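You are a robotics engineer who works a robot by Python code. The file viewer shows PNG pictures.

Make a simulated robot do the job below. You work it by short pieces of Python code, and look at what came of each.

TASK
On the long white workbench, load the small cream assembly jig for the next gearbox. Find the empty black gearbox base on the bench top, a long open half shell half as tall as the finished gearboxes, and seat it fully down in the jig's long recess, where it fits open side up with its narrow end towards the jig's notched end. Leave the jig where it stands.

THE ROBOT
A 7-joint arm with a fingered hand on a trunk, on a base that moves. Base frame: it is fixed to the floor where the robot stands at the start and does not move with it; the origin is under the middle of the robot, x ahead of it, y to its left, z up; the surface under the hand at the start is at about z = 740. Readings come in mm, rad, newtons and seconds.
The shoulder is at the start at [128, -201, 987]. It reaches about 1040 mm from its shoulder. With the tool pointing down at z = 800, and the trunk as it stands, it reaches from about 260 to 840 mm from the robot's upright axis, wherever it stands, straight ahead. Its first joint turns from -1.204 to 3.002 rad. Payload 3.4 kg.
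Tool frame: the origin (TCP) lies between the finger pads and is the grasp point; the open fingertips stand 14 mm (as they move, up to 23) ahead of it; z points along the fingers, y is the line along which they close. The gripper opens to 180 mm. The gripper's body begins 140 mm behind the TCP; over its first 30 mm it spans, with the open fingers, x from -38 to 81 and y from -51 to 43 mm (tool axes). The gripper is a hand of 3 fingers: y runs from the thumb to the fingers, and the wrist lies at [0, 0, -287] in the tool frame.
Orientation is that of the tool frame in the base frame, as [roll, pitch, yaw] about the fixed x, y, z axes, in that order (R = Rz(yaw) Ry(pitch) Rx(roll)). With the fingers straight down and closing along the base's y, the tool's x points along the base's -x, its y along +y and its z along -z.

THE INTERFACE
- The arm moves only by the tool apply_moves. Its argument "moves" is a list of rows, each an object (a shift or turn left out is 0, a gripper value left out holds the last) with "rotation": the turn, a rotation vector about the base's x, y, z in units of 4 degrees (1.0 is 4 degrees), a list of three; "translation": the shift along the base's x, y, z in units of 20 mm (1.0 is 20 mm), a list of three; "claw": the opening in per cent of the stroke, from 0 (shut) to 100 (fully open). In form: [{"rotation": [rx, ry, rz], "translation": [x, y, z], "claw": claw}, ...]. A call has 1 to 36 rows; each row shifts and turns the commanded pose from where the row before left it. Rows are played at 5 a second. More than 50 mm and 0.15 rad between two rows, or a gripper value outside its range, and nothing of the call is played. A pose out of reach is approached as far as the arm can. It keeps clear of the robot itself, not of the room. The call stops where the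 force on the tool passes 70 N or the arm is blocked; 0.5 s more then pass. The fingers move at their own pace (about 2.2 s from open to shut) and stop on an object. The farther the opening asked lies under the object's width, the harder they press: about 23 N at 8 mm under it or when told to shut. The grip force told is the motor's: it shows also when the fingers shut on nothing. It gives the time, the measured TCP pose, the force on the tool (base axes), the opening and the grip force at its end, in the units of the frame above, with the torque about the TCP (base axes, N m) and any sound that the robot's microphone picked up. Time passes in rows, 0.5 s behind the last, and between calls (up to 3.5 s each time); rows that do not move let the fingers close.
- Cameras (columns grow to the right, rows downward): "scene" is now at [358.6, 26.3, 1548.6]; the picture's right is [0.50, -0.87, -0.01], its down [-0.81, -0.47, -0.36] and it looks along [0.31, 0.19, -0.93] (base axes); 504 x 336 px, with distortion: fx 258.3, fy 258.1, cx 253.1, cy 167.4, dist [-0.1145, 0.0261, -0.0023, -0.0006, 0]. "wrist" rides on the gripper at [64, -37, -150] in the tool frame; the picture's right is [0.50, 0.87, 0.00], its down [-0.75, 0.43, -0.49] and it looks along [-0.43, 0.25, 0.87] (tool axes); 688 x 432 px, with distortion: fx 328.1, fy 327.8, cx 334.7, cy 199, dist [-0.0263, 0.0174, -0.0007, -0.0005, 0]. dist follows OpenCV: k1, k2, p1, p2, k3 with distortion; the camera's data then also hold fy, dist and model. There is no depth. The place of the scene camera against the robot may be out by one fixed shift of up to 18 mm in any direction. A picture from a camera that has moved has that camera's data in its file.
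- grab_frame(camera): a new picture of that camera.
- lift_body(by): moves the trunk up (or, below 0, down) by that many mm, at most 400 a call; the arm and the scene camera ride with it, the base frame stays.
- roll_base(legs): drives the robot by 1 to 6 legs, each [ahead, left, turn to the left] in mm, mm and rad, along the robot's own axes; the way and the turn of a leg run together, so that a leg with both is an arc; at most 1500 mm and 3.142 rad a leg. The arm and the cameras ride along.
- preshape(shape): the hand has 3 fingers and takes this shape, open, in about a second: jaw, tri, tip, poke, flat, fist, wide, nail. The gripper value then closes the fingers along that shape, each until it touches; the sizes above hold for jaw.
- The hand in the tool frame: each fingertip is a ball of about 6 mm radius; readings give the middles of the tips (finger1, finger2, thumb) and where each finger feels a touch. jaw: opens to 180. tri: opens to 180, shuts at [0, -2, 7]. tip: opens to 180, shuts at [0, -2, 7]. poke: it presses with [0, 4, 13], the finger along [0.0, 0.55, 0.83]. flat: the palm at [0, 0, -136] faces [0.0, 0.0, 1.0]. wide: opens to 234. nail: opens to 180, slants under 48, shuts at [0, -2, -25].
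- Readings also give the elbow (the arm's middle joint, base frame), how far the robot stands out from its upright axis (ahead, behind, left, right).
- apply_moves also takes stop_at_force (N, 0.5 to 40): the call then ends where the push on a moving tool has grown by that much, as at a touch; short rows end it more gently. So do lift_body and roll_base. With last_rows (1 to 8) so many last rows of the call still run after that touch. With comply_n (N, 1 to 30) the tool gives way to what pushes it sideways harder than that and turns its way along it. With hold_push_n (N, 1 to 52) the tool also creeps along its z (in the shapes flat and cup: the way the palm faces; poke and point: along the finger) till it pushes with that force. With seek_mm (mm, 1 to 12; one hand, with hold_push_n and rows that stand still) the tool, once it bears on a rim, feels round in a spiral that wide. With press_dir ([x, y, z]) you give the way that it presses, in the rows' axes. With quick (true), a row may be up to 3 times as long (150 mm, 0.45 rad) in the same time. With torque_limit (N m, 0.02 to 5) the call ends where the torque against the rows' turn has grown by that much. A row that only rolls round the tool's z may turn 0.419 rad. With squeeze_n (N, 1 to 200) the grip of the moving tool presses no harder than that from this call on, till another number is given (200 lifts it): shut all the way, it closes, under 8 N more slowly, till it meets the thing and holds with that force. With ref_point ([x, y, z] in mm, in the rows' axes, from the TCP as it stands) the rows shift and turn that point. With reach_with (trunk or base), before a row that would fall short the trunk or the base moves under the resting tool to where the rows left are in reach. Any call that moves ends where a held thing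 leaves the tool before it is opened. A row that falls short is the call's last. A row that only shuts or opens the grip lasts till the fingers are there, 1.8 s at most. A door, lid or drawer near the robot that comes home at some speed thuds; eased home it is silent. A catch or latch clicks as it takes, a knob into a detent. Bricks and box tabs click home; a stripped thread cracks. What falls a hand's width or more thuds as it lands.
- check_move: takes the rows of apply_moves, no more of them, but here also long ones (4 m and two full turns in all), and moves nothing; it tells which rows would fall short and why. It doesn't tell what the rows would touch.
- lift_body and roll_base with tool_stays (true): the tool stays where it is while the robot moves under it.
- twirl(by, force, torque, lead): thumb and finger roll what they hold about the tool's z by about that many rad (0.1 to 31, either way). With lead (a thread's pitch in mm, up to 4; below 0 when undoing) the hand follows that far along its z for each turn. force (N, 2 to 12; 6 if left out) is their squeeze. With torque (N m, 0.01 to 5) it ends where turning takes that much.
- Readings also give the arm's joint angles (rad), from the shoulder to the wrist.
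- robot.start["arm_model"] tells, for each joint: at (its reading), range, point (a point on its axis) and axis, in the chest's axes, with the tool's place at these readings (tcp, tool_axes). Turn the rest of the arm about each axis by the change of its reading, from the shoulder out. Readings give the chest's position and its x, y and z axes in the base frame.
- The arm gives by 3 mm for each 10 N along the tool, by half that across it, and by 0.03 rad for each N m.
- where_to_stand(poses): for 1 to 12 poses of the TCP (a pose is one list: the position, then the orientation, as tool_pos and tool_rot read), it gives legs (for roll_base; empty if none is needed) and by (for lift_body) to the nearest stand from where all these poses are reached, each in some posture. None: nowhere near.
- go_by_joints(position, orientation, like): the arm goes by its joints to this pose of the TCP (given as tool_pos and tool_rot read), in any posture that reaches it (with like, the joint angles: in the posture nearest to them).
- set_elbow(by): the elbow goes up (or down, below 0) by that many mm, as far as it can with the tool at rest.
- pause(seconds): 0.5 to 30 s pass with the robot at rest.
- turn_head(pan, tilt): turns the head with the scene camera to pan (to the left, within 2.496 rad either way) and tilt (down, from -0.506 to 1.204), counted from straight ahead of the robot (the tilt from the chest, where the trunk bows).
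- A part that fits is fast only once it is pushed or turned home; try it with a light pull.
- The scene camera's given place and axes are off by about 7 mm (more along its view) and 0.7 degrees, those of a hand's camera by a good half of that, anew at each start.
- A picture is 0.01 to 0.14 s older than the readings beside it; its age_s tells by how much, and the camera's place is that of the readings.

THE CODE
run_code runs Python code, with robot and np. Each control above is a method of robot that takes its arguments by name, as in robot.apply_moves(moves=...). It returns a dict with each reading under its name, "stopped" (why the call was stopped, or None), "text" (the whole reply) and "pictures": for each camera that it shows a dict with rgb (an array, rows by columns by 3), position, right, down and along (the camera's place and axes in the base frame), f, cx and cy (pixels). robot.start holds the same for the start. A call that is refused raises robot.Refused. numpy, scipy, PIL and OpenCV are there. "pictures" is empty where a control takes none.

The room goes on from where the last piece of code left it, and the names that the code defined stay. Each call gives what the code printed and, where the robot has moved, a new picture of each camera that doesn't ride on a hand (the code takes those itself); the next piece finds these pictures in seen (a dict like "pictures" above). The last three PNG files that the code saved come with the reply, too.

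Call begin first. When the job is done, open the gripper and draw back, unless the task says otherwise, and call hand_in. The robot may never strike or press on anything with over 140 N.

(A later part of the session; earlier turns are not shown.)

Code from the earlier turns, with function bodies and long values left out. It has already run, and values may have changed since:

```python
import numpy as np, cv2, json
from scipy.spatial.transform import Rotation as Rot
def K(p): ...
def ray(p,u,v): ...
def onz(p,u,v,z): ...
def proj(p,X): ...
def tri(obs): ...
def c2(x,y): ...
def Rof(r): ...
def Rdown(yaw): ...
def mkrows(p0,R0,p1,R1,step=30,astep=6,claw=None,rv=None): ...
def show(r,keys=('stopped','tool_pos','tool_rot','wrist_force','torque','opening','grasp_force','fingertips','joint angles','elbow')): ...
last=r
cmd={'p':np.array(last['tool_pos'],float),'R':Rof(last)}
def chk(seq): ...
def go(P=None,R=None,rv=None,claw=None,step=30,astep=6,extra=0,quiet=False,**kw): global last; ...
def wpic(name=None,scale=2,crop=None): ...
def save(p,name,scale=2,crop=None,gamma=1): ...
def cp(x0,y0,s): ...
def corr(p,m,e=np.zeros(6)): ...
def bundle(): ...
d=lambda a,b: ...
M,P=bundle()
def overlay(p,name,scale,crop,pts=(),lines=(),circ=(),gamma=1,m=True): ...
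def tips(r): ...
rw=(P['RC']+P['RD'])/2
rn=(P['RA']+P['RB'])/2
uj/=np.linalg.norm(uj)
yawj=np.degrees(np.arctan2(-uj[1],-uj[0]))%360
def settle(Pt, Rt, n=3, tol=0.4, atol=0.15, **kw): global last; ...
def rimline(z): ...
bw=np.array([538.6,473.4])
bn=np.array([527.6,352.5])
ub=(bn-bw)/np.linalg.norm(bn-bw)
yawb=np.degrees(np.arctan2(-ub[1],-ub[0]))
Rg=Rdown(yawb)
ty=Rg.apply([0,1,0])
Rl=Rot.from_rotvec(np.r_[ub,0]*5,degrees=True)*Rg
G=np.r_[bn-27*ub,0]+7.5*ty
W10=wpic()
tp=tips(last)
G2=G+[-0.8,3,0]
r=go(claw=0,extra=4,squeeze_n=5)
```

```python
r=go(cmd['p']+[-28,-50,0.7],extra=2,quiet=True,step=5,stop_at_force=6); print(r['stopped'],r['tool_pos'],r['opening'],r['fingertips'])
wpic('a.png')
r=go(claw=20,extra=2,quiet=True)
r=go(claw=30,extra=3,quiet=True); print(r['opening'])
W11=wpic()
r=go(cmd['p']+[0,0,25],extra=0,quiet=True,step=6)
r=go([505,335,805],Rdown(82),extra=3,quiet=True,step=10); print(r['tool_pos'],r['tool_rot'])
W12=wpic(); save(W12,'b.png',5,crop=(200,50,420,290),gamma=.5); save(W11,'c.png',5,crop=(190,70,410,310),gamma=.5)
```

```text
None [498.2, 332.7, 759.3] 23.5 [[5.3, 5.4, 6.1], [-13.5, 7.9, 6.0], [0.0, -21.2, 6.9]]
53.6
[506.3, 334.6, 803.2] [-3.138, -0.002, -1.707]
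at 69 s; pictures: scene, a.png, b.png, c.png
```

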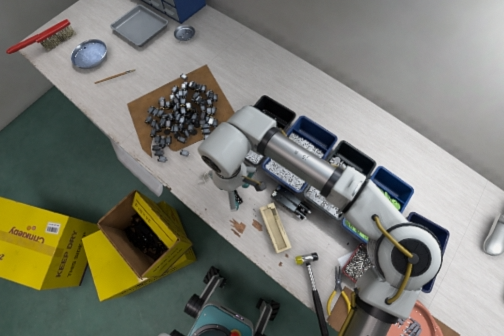

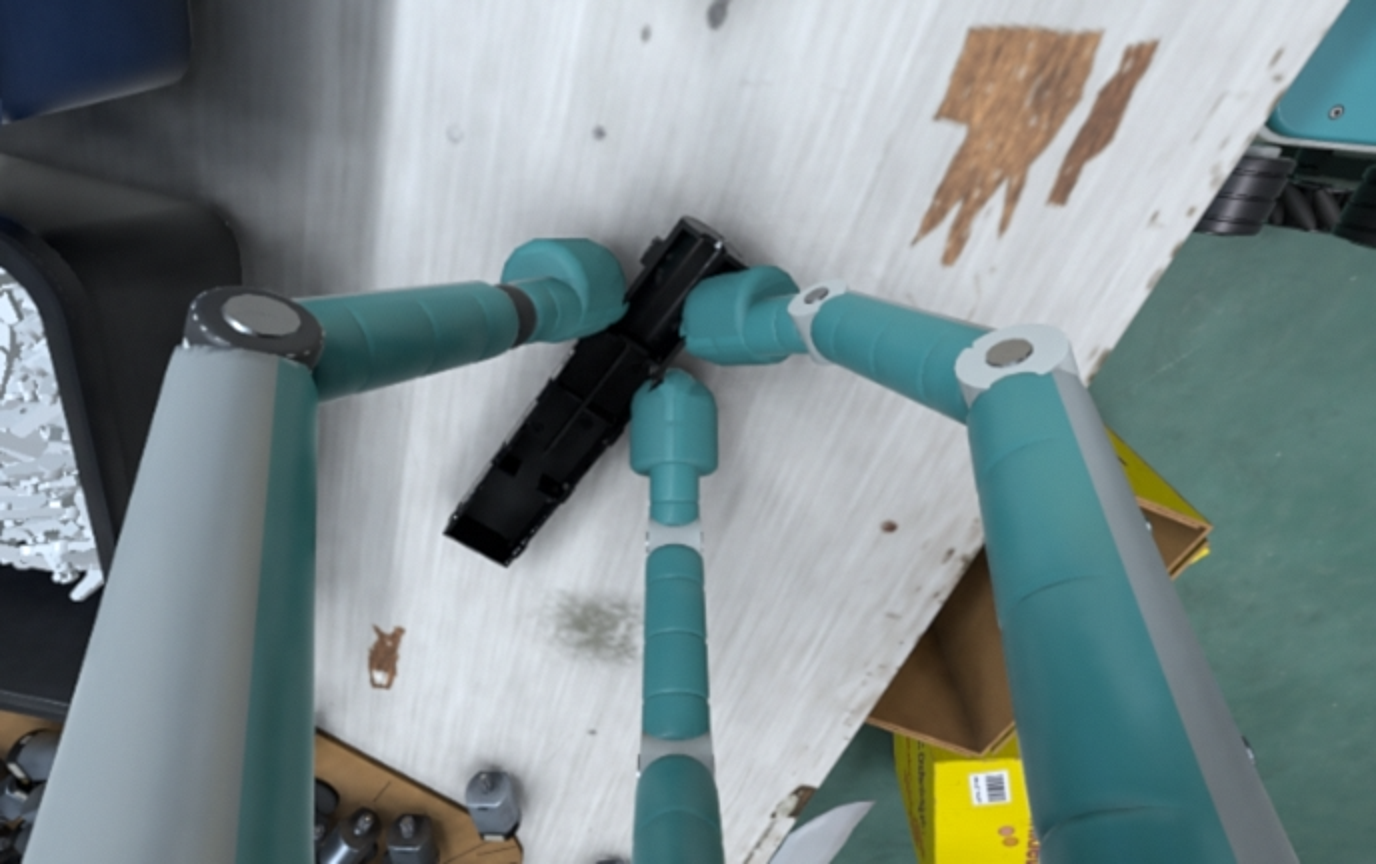

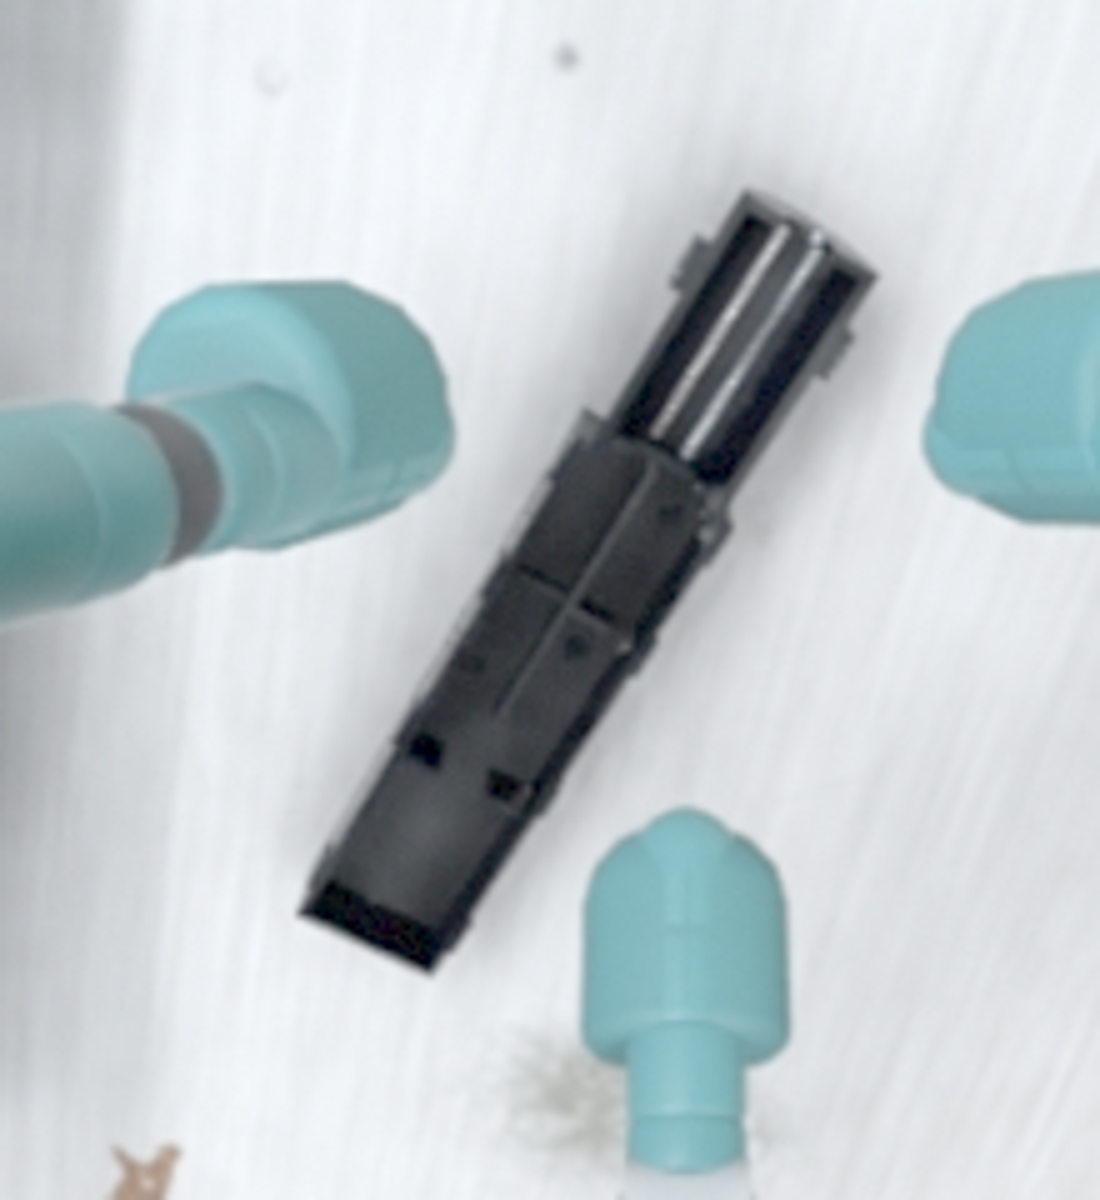

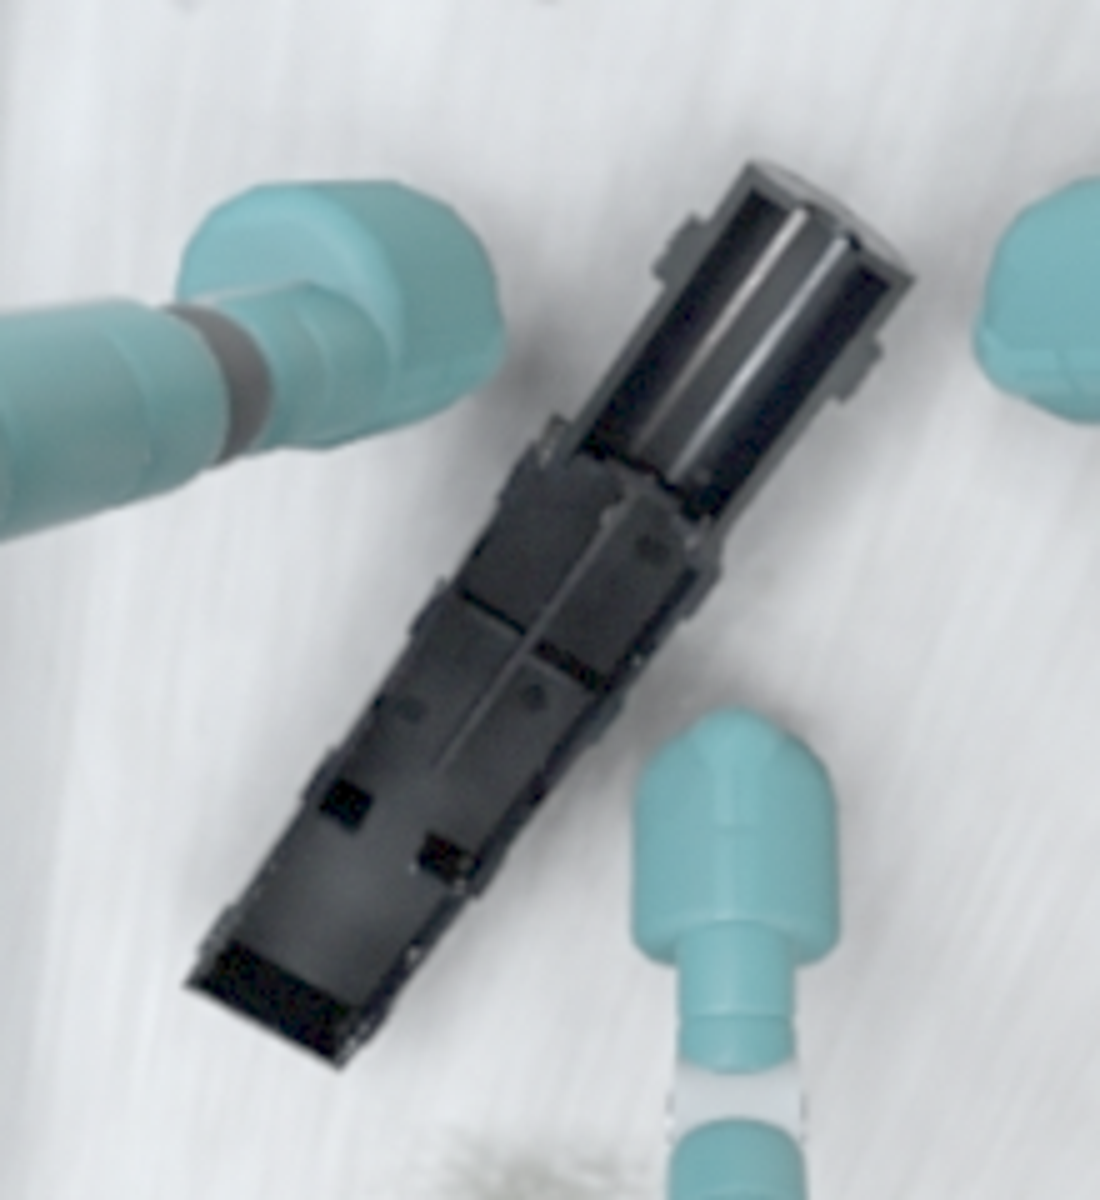

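```python
f12=cp(200,50,5);f11=cp(190,70,5)
C11,C12=corr(W11,M),corr(W12,M)
N={'BW1':((295,914),(182,986)),'BW2':((432,977),(339,1073)),'BN1':((748,189),(751,160)),'BN2':((880,276),(918,279))}
Q={}
for n,(a,b) in N.items():
    X,e=tri([(C12,*f12(*a)),(C11,*f11(*b))]); qa=onz(C12,*f12(*a),758.2);qb=onz(C11,*f11(*b),758.2); Q[n]=(qa+qb)/2; print(n,X.round(1),e,qa.round(1),qb.round(1))
bw=(Q['BW1']+Q['BW2'])[:2]/2;bn=(Q['BN1']+Q['BN2'])[:2]/2
ub=(bn-bw)/np.linalg.norm(bn-bw); yawb=np.degrees(np.arctan2(-ub[1],-ub[0])); print(yawb,np.linalg.norm(bn-bw))
Rg=Rdown(yawb); ty=Rg.apply([0,1,0])
G=np.r_[bw+54*ub,0]+6.5*ty; print(G)
r=go([G[0],G[1],778],Rg,claw=28,extra=3,quiet=True,step=6,stop_at_force=3); print(r['stopped'],r['tool_pos'],r['tool_rot'],r['fingertips'])
W13=wpic(); tp=tips(last)
overlay(W13,'a.png',2,(0,0,688,432),lines=[[Q[k] for k in('BW1','BW2','BN2','BN1','BW1')]],circ=[(t-[0,0,last['tool_pos'][2]-759.5-1.8],6) for t in tp],gamma=.6)
```

```text
BW1 [532.4 421.  760.5] [array([-0.2, -0.3]), array([0.3, 0.4])] [532.2 423.  758.2] [532.9 423.  758.2]
BW2 [510.6 423.1 762.3] [array([-0.4, -0.5]), array([0.5, 0.6])] [509.7 426.6 758.2] [510.9 426.8 758.2]
BN1 [512.3 299.7 774.3] [array([ 0. , -0.1]), array([-0. ,  0.1])] [510.5 302.4 758.2] [511.9 302.9 758.2]
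BN2 [495.2 302.7 774. ] [array([-0.1, -0.4]), array([0. , 0.5])] [491.8 305.8 758.2] [493.  305.9 758.2]
80.76001196123806 122.2101545950815
[506.34540883 372.59789393   0.        ]
None [506.8, 373.2, 777.2] [3.141, -0.002, -1.722] [[27.0, 16.4, 7.0], [-26.5, 15.1, 7.7], [0.2, -31.2, 8.0]]
at 71 s; pictures: scene, a.png
```

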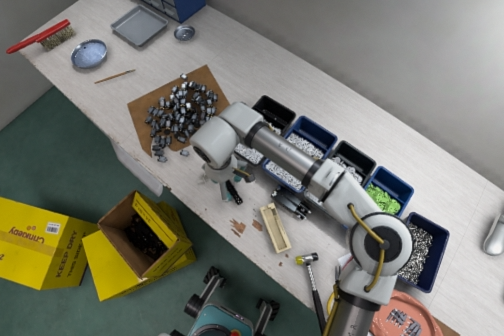

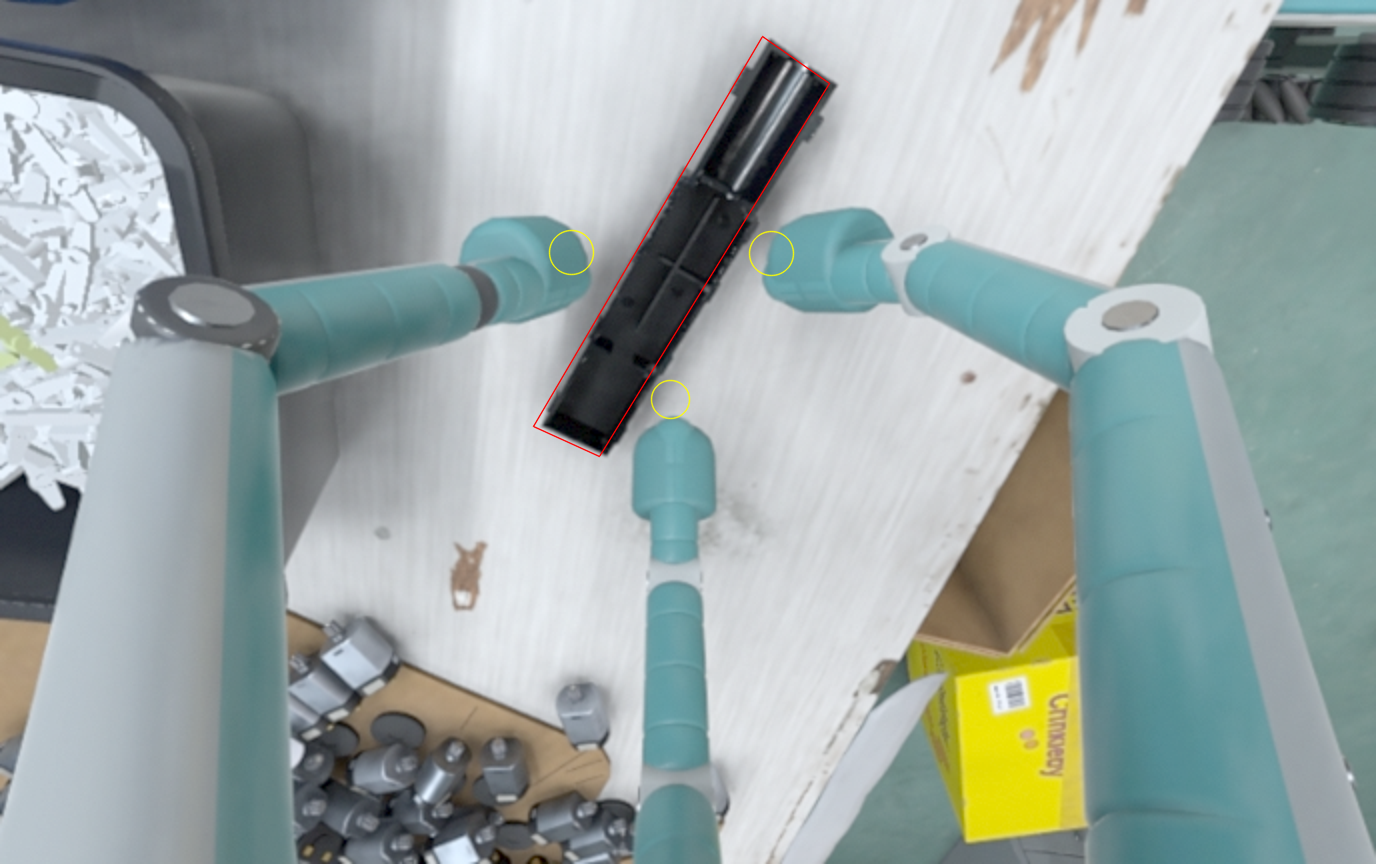

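```python
r=go(cmd['p']+[-1.8,0,0],extra=1,quiet=True)
r=go([cmd['p'][0],cmd['p'][1],759.6],extra=3,quiet=True,step=2,stop_at_force=2.5); print(r['stopped'],r['tool_pos'],r['tool_rot'])
W14=wpic('a.png')
```

```text
None [505.9, 372.7, 758.4] [3.141, -0.002, -1.722]
at 75 s; pictures: scene, a.png
```

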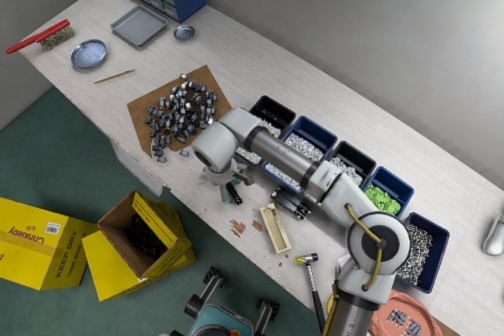

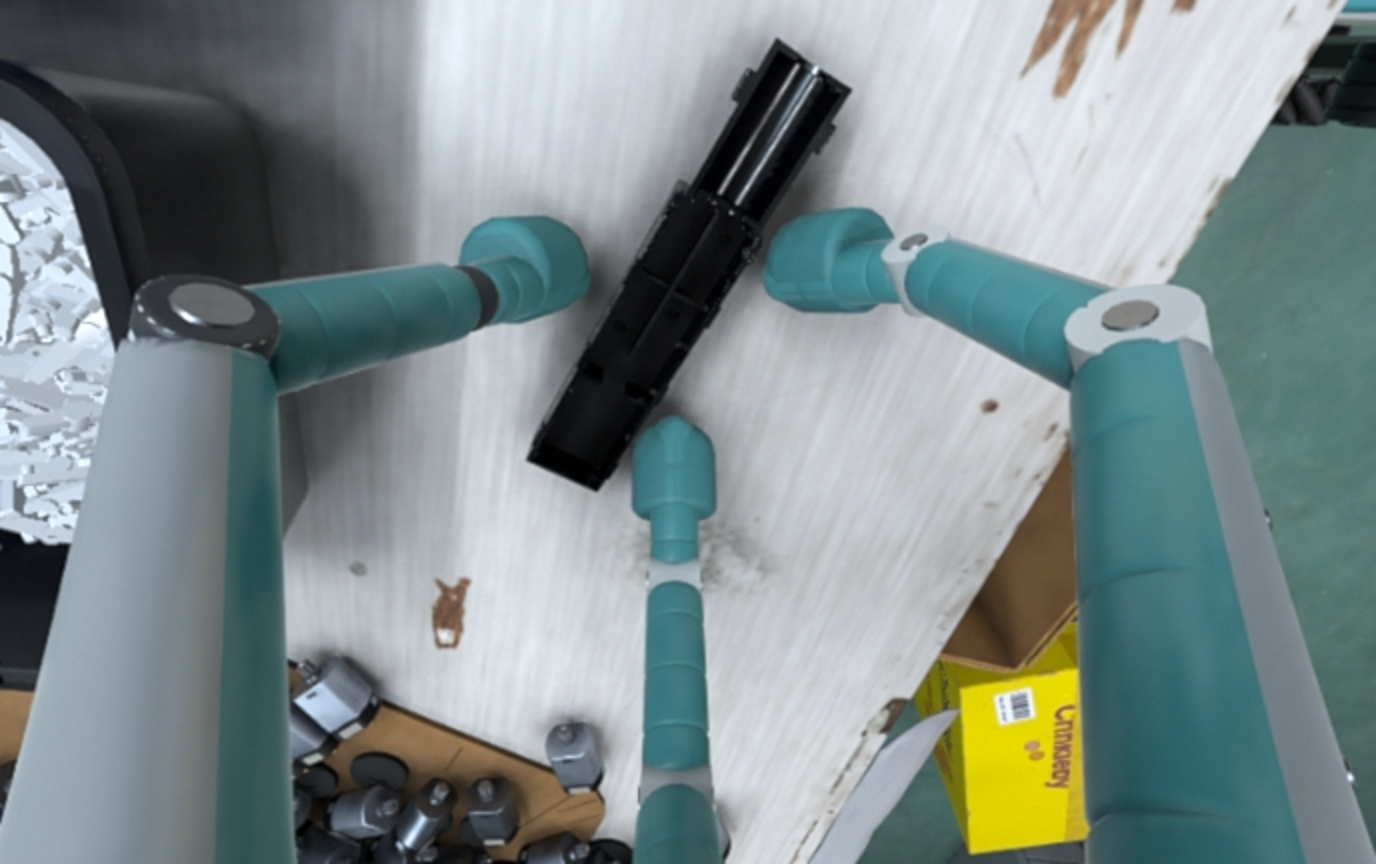

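```python
for c in (20,17,14.5):
    r=go(claw=c,extra=3,quiet=True,squeeze_n=8); print(c,r['opening'],r['grasp_force'],r['fingertips'],r.get('touch'),r['wrist_force'])
W15=wpic('a.png')
```

```text
20 36.8 0.1 [[21.5, 11.6, 6.6], [-21.8, 12.0, 8.0], [0.4, -24.0, 7.0]] None [-0.3, -0.4, -0.2]
17 29.6 1.2 [[17.0, 10.2, 7.3], [-16.2, 9.4, 6.4], [-0.1, -22.2, 7.2]] [[16.6, 5.4, 7.0], [-16.4, 5.4, 6.7], [-0.5, -18.0, 7.0]] [0.7, 1.1, 2.2]
14.5 29.2 8.3 [[12.8, 8.8, 6.5], [-11.7, 8.5, 4.7], [-0.1, -22.2, 7.2]] [[13.0, 4.4, 9.2], [-13.0, 4.4, 9.5], [-0.1, -17.7, 6.8]] [-0.1, -0.3, 0.4]
at 79 s; pictures: scene, a.png
```

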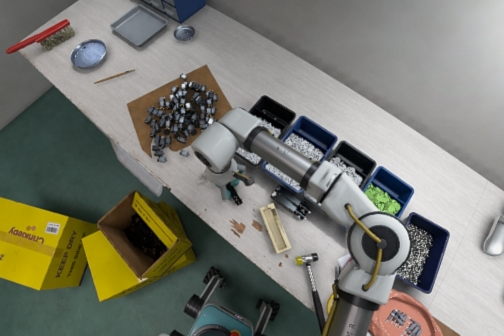

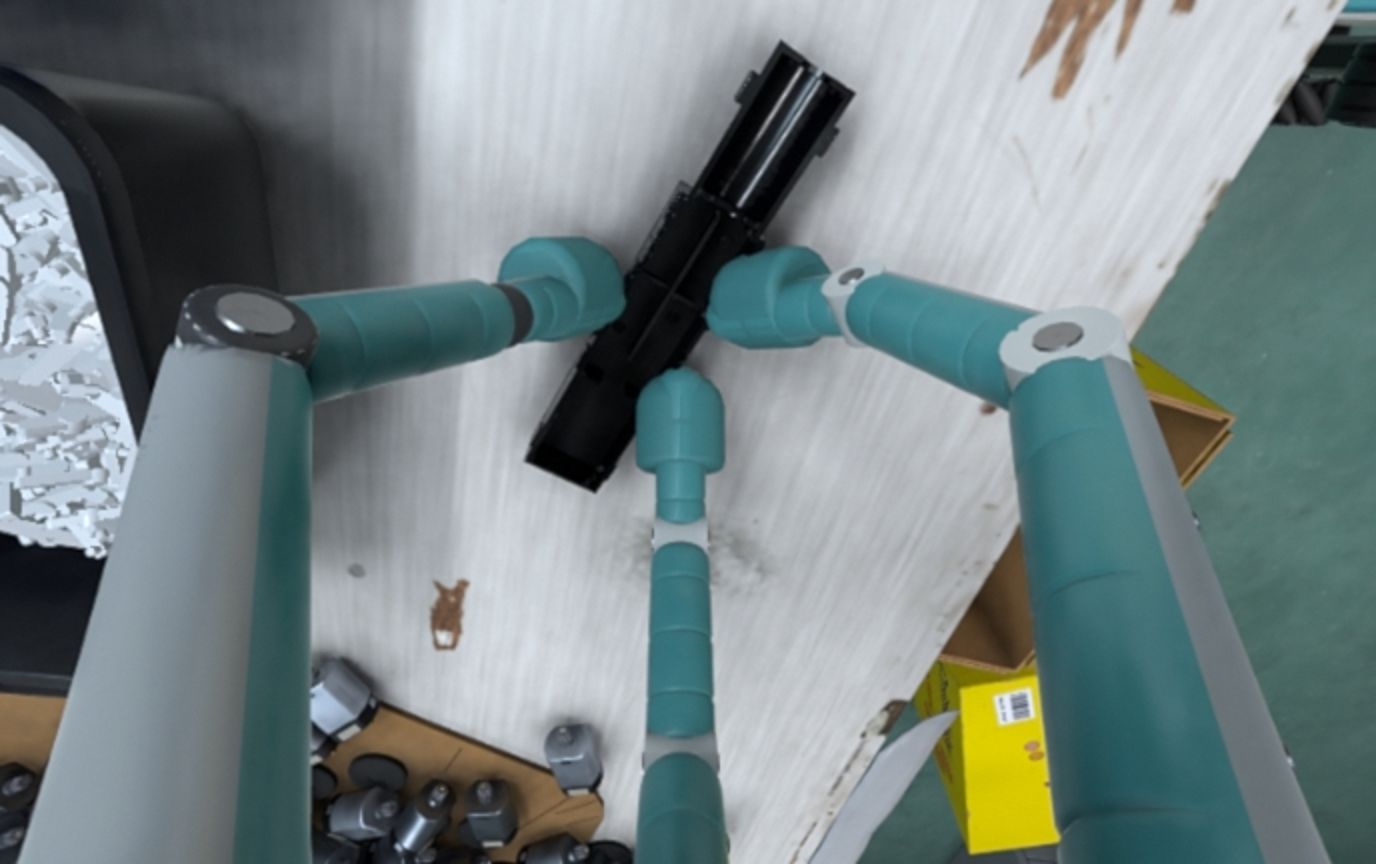

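```python
r=go(cmd['p']+[0,0,20],extra=2,quiet=True,step=4); print(r['stopped'],r['tool_pos'],r['opening'],r['fingertips'],r.get('touch'))
r=go([495,345,835],extra=3,quiet=True,step=10); print(r['stopped'],r['tool_pos'],r['opening'],r['fingertips'],r.get('touch'))
W16=wpic()
save(W14,'a.png',5,crop=(245,5,445,260),gamma=.5);save(W16,'b.png',5,crop=(245,5,445,260),gamma=.5)
```

```text
None [505.6, 372.2, 780.0] 29.2 [[12.1, 8.2, 6.1], [-13.4, 8.3, 6.1], [-0.1, -22.2, 7.2]] [[13.9, 4.2, 9.2], [-13.4, 3.1, 7.2], [-0.9, -19.0, 7.2]]
None [494.6, 344.4, 834.3] 29.1 [[12.1, 8.2, 6.1], [-13.4, 8.3, 6.1], [-0.1, -22.2, 7.2]] [[13.7, 3.8, 9.1], [-12.8, 4.5, 7.7], [-0.2, -18.3, 7.6]]
at 83 s; pictures: scene, a.png, b.png
```

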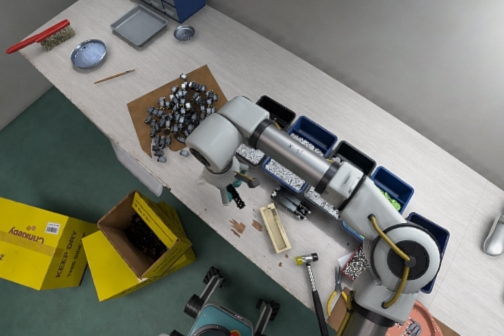

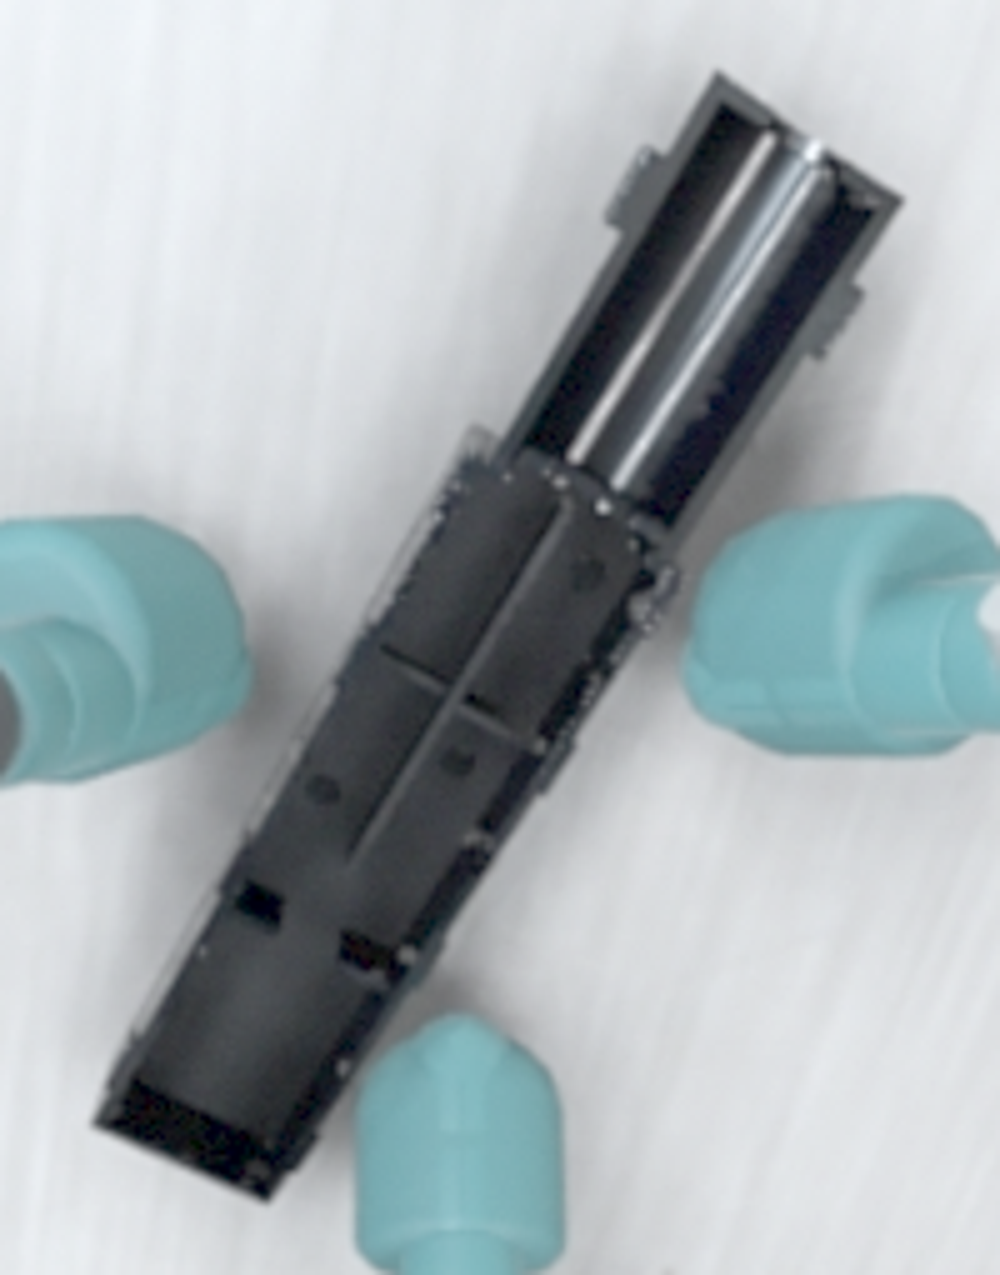

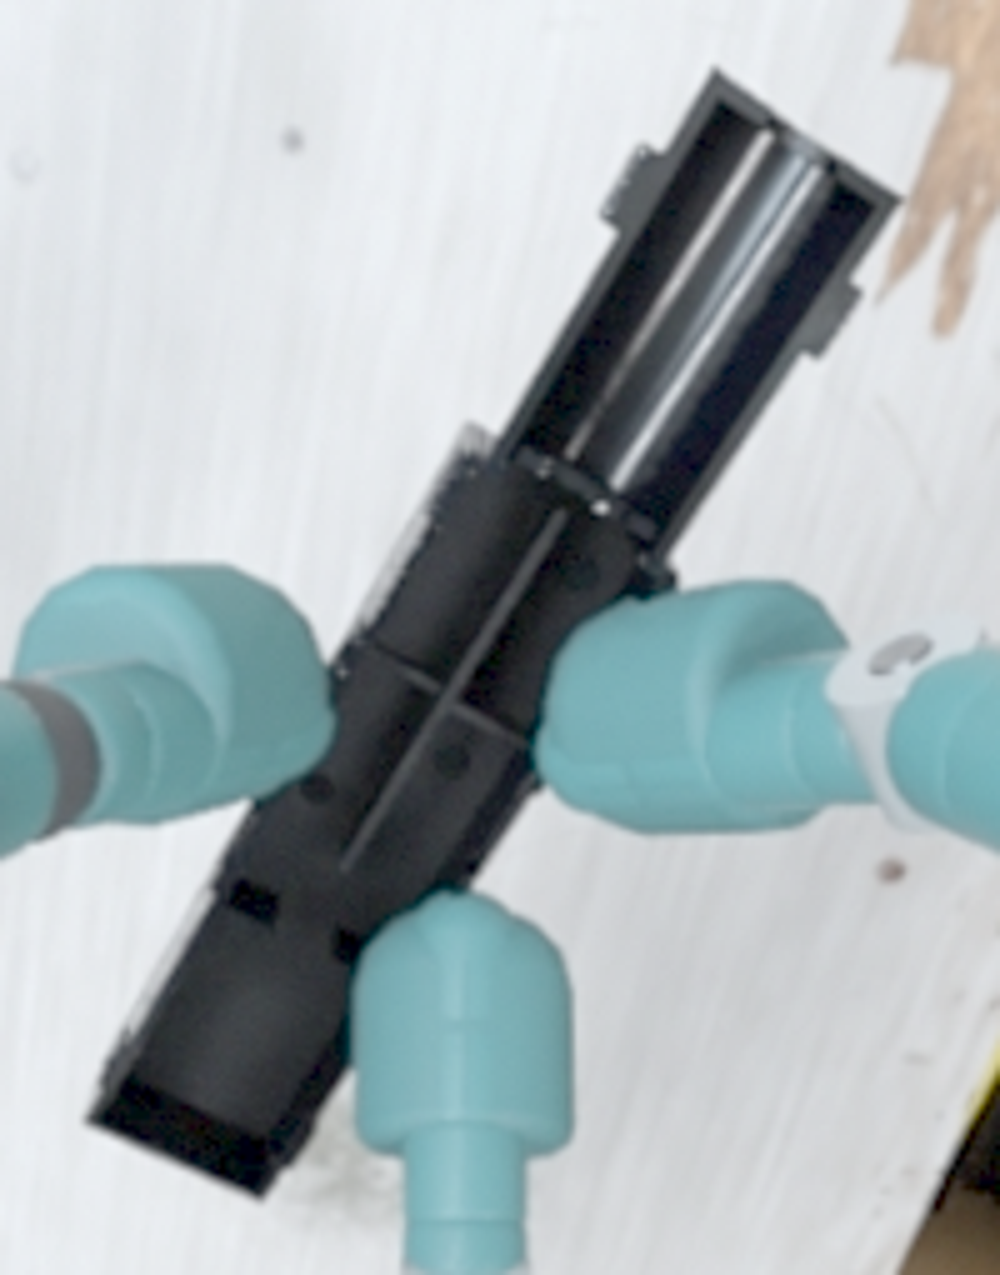

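```python
f16=cp(245,5,5);C16=corr(W16,M)
def totool(r,X): return Rof(r).inv().apply(np.array(X)-r['tool_pos'])
def tobase(r,X): return Rof(r).apply(np.array(X))+r['tool_pos']
N={'BW1':(84,1119),'BW2':(262,1200),'BN1':(714,66),'BN2':(904,199)}
T={}
for n,a in N.items():
    o,dd=ray(C16,*f16(*a)); o=totool(last,o); dd=Rof(last).inv().apply(dd); T[n]=o+dd*(0.2-o[2])/dd[2]; print(n,T[n].round(1))
tw=(T['BW1']+T['BW2'])/2;tn=(T['BN1']+T['BN2'])/2;tc=(tw+tn)/2
ang=np.degrees(np.arctan2(*(tn-tw)[[1,0]])); print('len',np.linalg.norm(tn-tw),'ang in tool',ang,'centre',tc)
Rp=Rdown(yawj+ang); print(Rp.apply(tn-tw)/np.linalg.norm(tn-tw),uj)
rc=(rw+rn)/2
Gp=rc-Rp.apply(tc); print(Gp)
r=go([495,290,840],extra=0,quiet=True,step=12)
r=go([500,230,840],rv=[0,0,yawj+ang-yawb],extra=0,quiet=True,step=12,astep=5); print(r['stopped'],r['tool_pos'],r['tool_rot'])
r=go([Gp[0],Gp[1],815],Rp,extra=3,quiet=True,step=10); print(r['stopped'],r['tool_pos'],r['tool_rot'],r['fingertips'])
W17=wpic()
rec=[P[k] for k in ('RA','RB','RD','RC','RA')]; jig=[P[k] for k in ('JA','JB','JD','JC','JA')]
def held(r): return [tobase(r,T[k]) for k in ('BW1','BW2','BN2','BN1','BW1')]
overlay(W17,'a.png',4,(220,0,480,290),lines=[rec,jig,held(last)],gamma=.7)
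```

```text
BW1 [-53.1 -19.    0.2]
BW2 [-53.4   3.6   0.2]
BN1 [ 69.1 -16.    0.2]
BN2 [68.9  3.7  0.2]
len 122.281856306701 ang in tool 0.7129796067246791 centre [ 7.86009171 -6.91564259  0.2       ]
[0.36940314 0.92926924 0.        ] [0.36940314 0.92926924]
[531.08292489 168.4883406  763.90783757]
None [500.6, 228.0, 840.6] [-3.139, -0.001, 1.21]
None [531.5, 167.7, 814.7] [-3.139, -0.001, 1.21] [[12.1, 8.2, 6.1], [-13.4, 8.3, 6.1], [-0.1, -22.2, 7.2]]
at 94 s; pictures: scene, a.png
```

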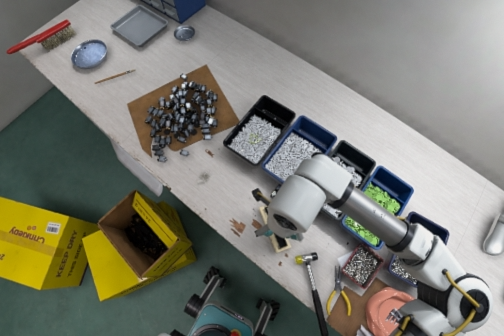

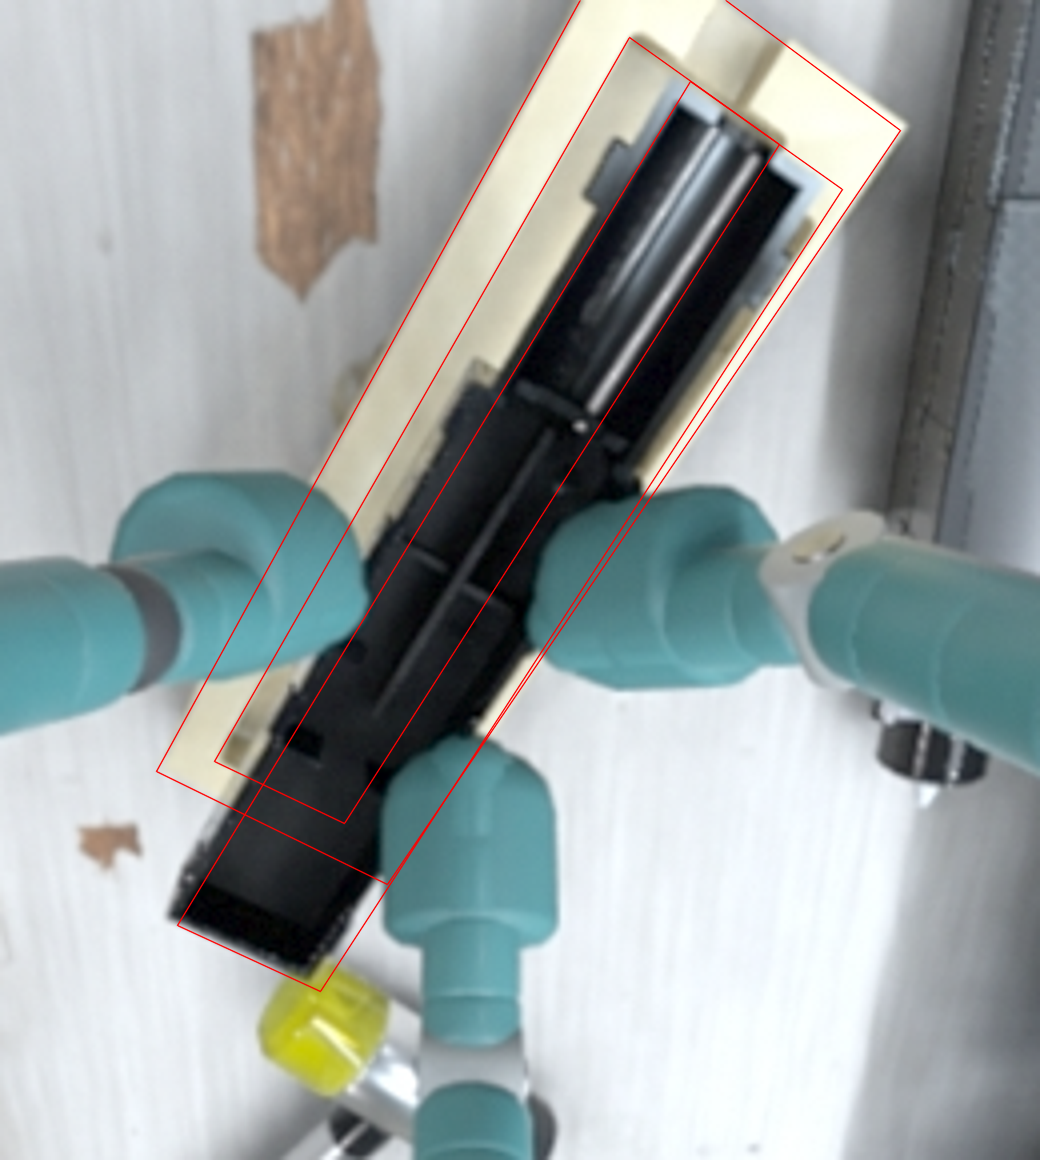

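```python
save(W17,'a.png',5,crop=(245,5,445,260),gamma=.6)
print(last['text'])
r=robot.pause(seconds=2); last=r
W18=wpic(); save(W18,'b.png',5,crop=(245,5,445,260),gamma=.6); print(r['fingertips'],r.get('touch'))
```

```text
clock: 94.3
tool_pos: [531.5, 167.7, 814.7]
tool_rot: [-3.139, -0.001, 1.21]
wrist_force: [-1.3, 0.0, -0.3]
mean force: [-0.24, -0.05, 0.0]
torque: [-0.01, -0.02, 0.0]
opening: 28.9
grasp_force: 7.9
shape: jaw
fingertips: [[12.1, 8.2, 6.1], [-13.4, 8.3, 6.1], [-0.1, -22.2, 7.2]]
touch: [[14.0, 5.3, 7.3], [-13.3, 4.2, 5.5], [0.0, -18.4, 7.4]]
joint angles: [2.084, 0.473, -1.401, 1.915, -1.381, 1.745, -0.965]
elbow: [641.8, -163.7, 1036.2]
joints allow a turn about the tool's z of: [4.363, -1.92]
trunk travel left (down, up): [-97.0, 445.0]
robot x, y, heading: [67.2, -1.6, 0.35]
stands out: [597.0, 283.0, 265.0, 420.0]
chest position: [180.8, 38.2, 990.5]
chest axes: [[0.8713, 0.3172, -0.3744], [-0.341, 0.9401, 0.0029], [0.3528, 0.1251, 0.9273]]
head pan, tilt: [0.497, 1.201]
[[12.1, 8.2, 6.1], [-13.4, 8.3, 6.1], [-0.1, -22.2, 7.2]] [[13.9, 5.4, 7.9], [-12.6, 5.3, 6.0], [0.2, -17.7, 6.7]]
at 96 s; pictures: scene, a.png, b.png
```

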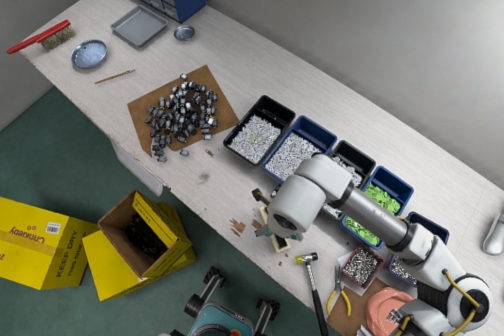

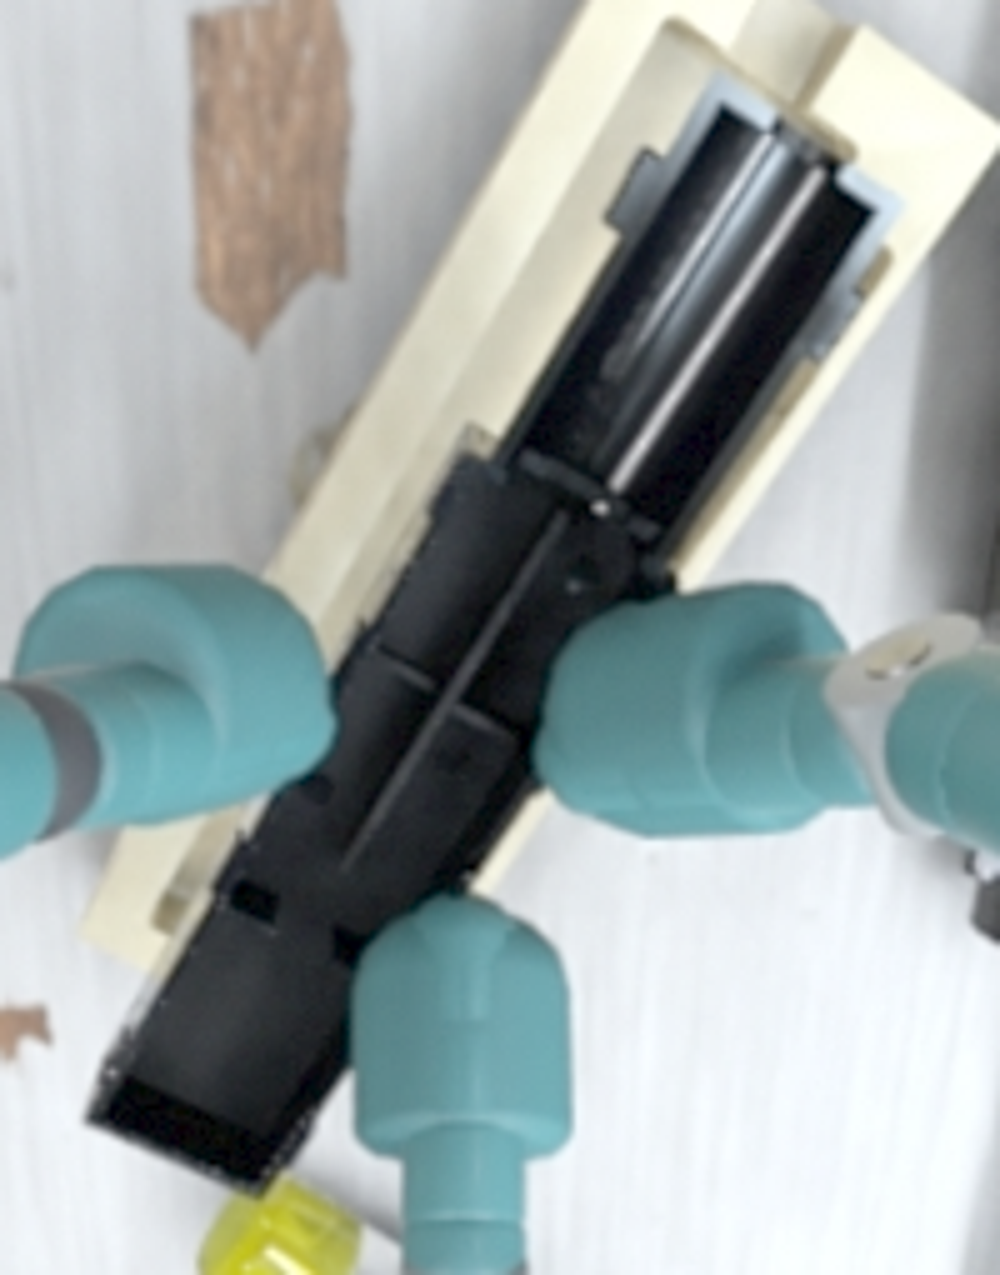

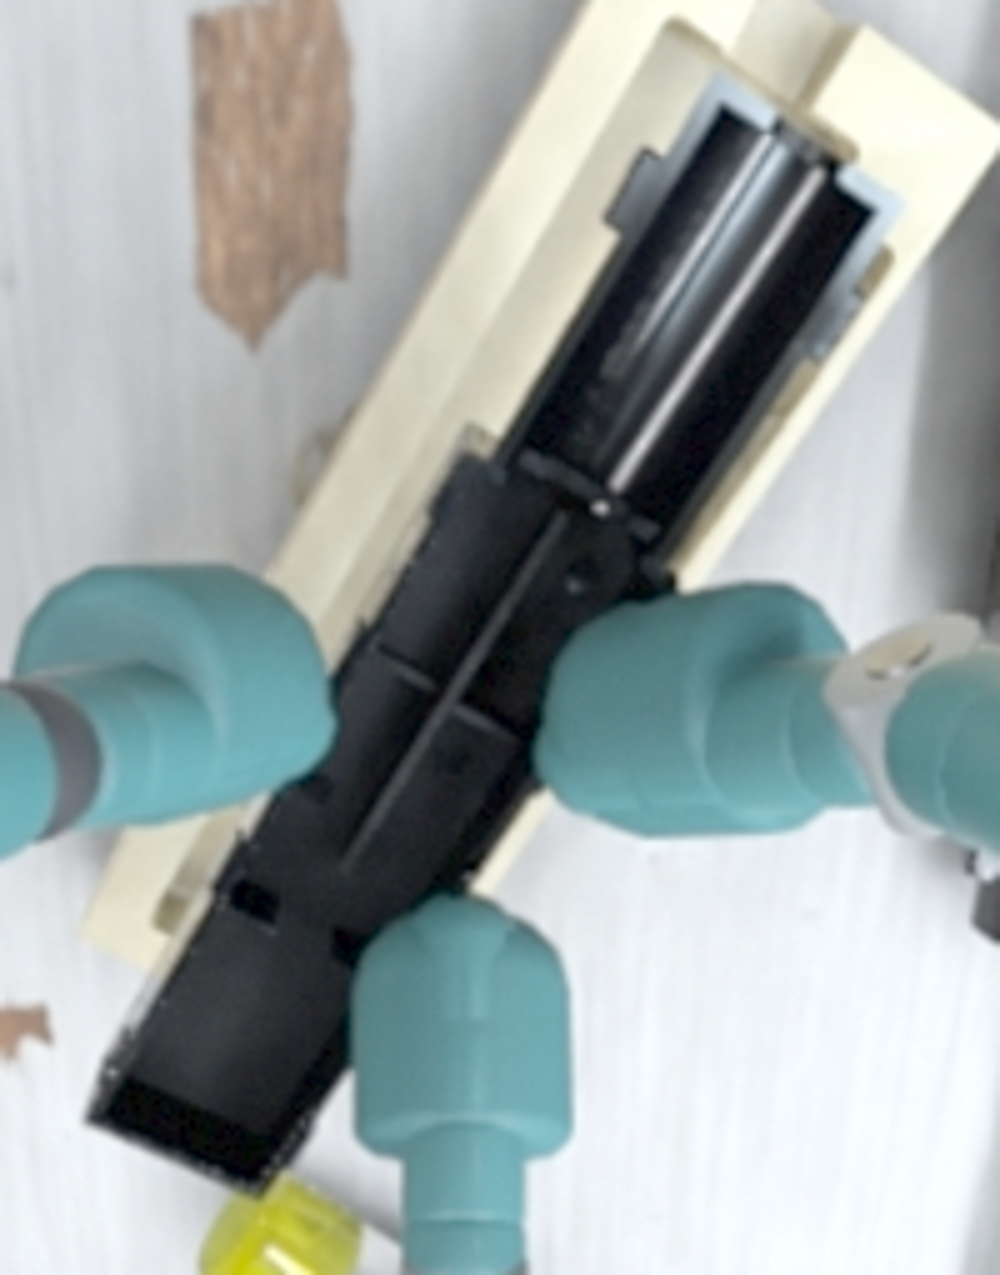

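```python
def camA(q): return np.stack([q['right'],q['down'],q['along']],1)
Bc={n:camA(C16).T@(onz(C16,*f16(*a),834.3-0.2)-C16['position']) for n,a in N.items()}
def heldc(p):
    q=corr(p,M); return {n:q['position']+camA(q)@v for n,v in Bc.items()}
vj=np.array([-uj[1],uj[0]])
def jigco(X): return np.array([(X[:2]-rc[:2])@uj,(X[:2]-rc[:2])@vj,X[2]]).round(1)
print({n:jigco(X) for n,X in heldc(W18).items()})
r=go(cmd['p']+[0,0,-32],extra=3,quiet=True,step=4,stop_at_force=2.5); print(r['stopped'],r['tool_pos'],r['tool_rot'])
W19=wpic(); H=heldc(W19); print({n:jigco(X) for n,X in H.items()})
print({n:jigco(P[n]) for n in ('RA','RB','RC','RD','JA','JB','JC','JD')})
overlay(W19,'a.png',4,(220,0,480,290),lines=[rec,jig,[H[k] for k in ('BW1','BW2','BN2','BN1','BW1')]],gamma=.7)
save(W19,'b.png',5,crop=(235,0,475,260),gamma=.8)
```

```text
{'BW1': array([-62. ,  12.2, 813.1]), 'BW2': array([-61.9, -10.4, 813. ]), 'BN1': array([ 60.2,  11.5, 812.9]), 'BN2': array([ 60.4,  -8.1, 812.8])}
None [529.2, 166.7, 782.0] [-3.139, -0.001, 1.21]
{'BW1': array([-62.7,  10.6, 782.6]), 'BW2': array([-62.6, -12.1, 782.5]), 'BN1': array([ 59.5,   9.8, 782.4]), 'BN2': array([ 59.6,  -9.9, 782.4])}
{'RA': array([ 64. , -12.6, 763.7]), 'RB': array([ 63.9,  12.6, 764.1]), 'RC': array([-63.9, -12.8, 763.3]), 'RD': array([-64. ,  12.8, 763.8]), 'JA': array([ 73.9, -25.8, 764.3]), 'JB': array([ 74. ,  20.6, 764. ]), 'JC': array([-70.7, -25.5, 764.2]), 'JD': array([-70.8,  20.7, 764.2])}
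at 99 s; pictures: scene, a.png, b.png
```

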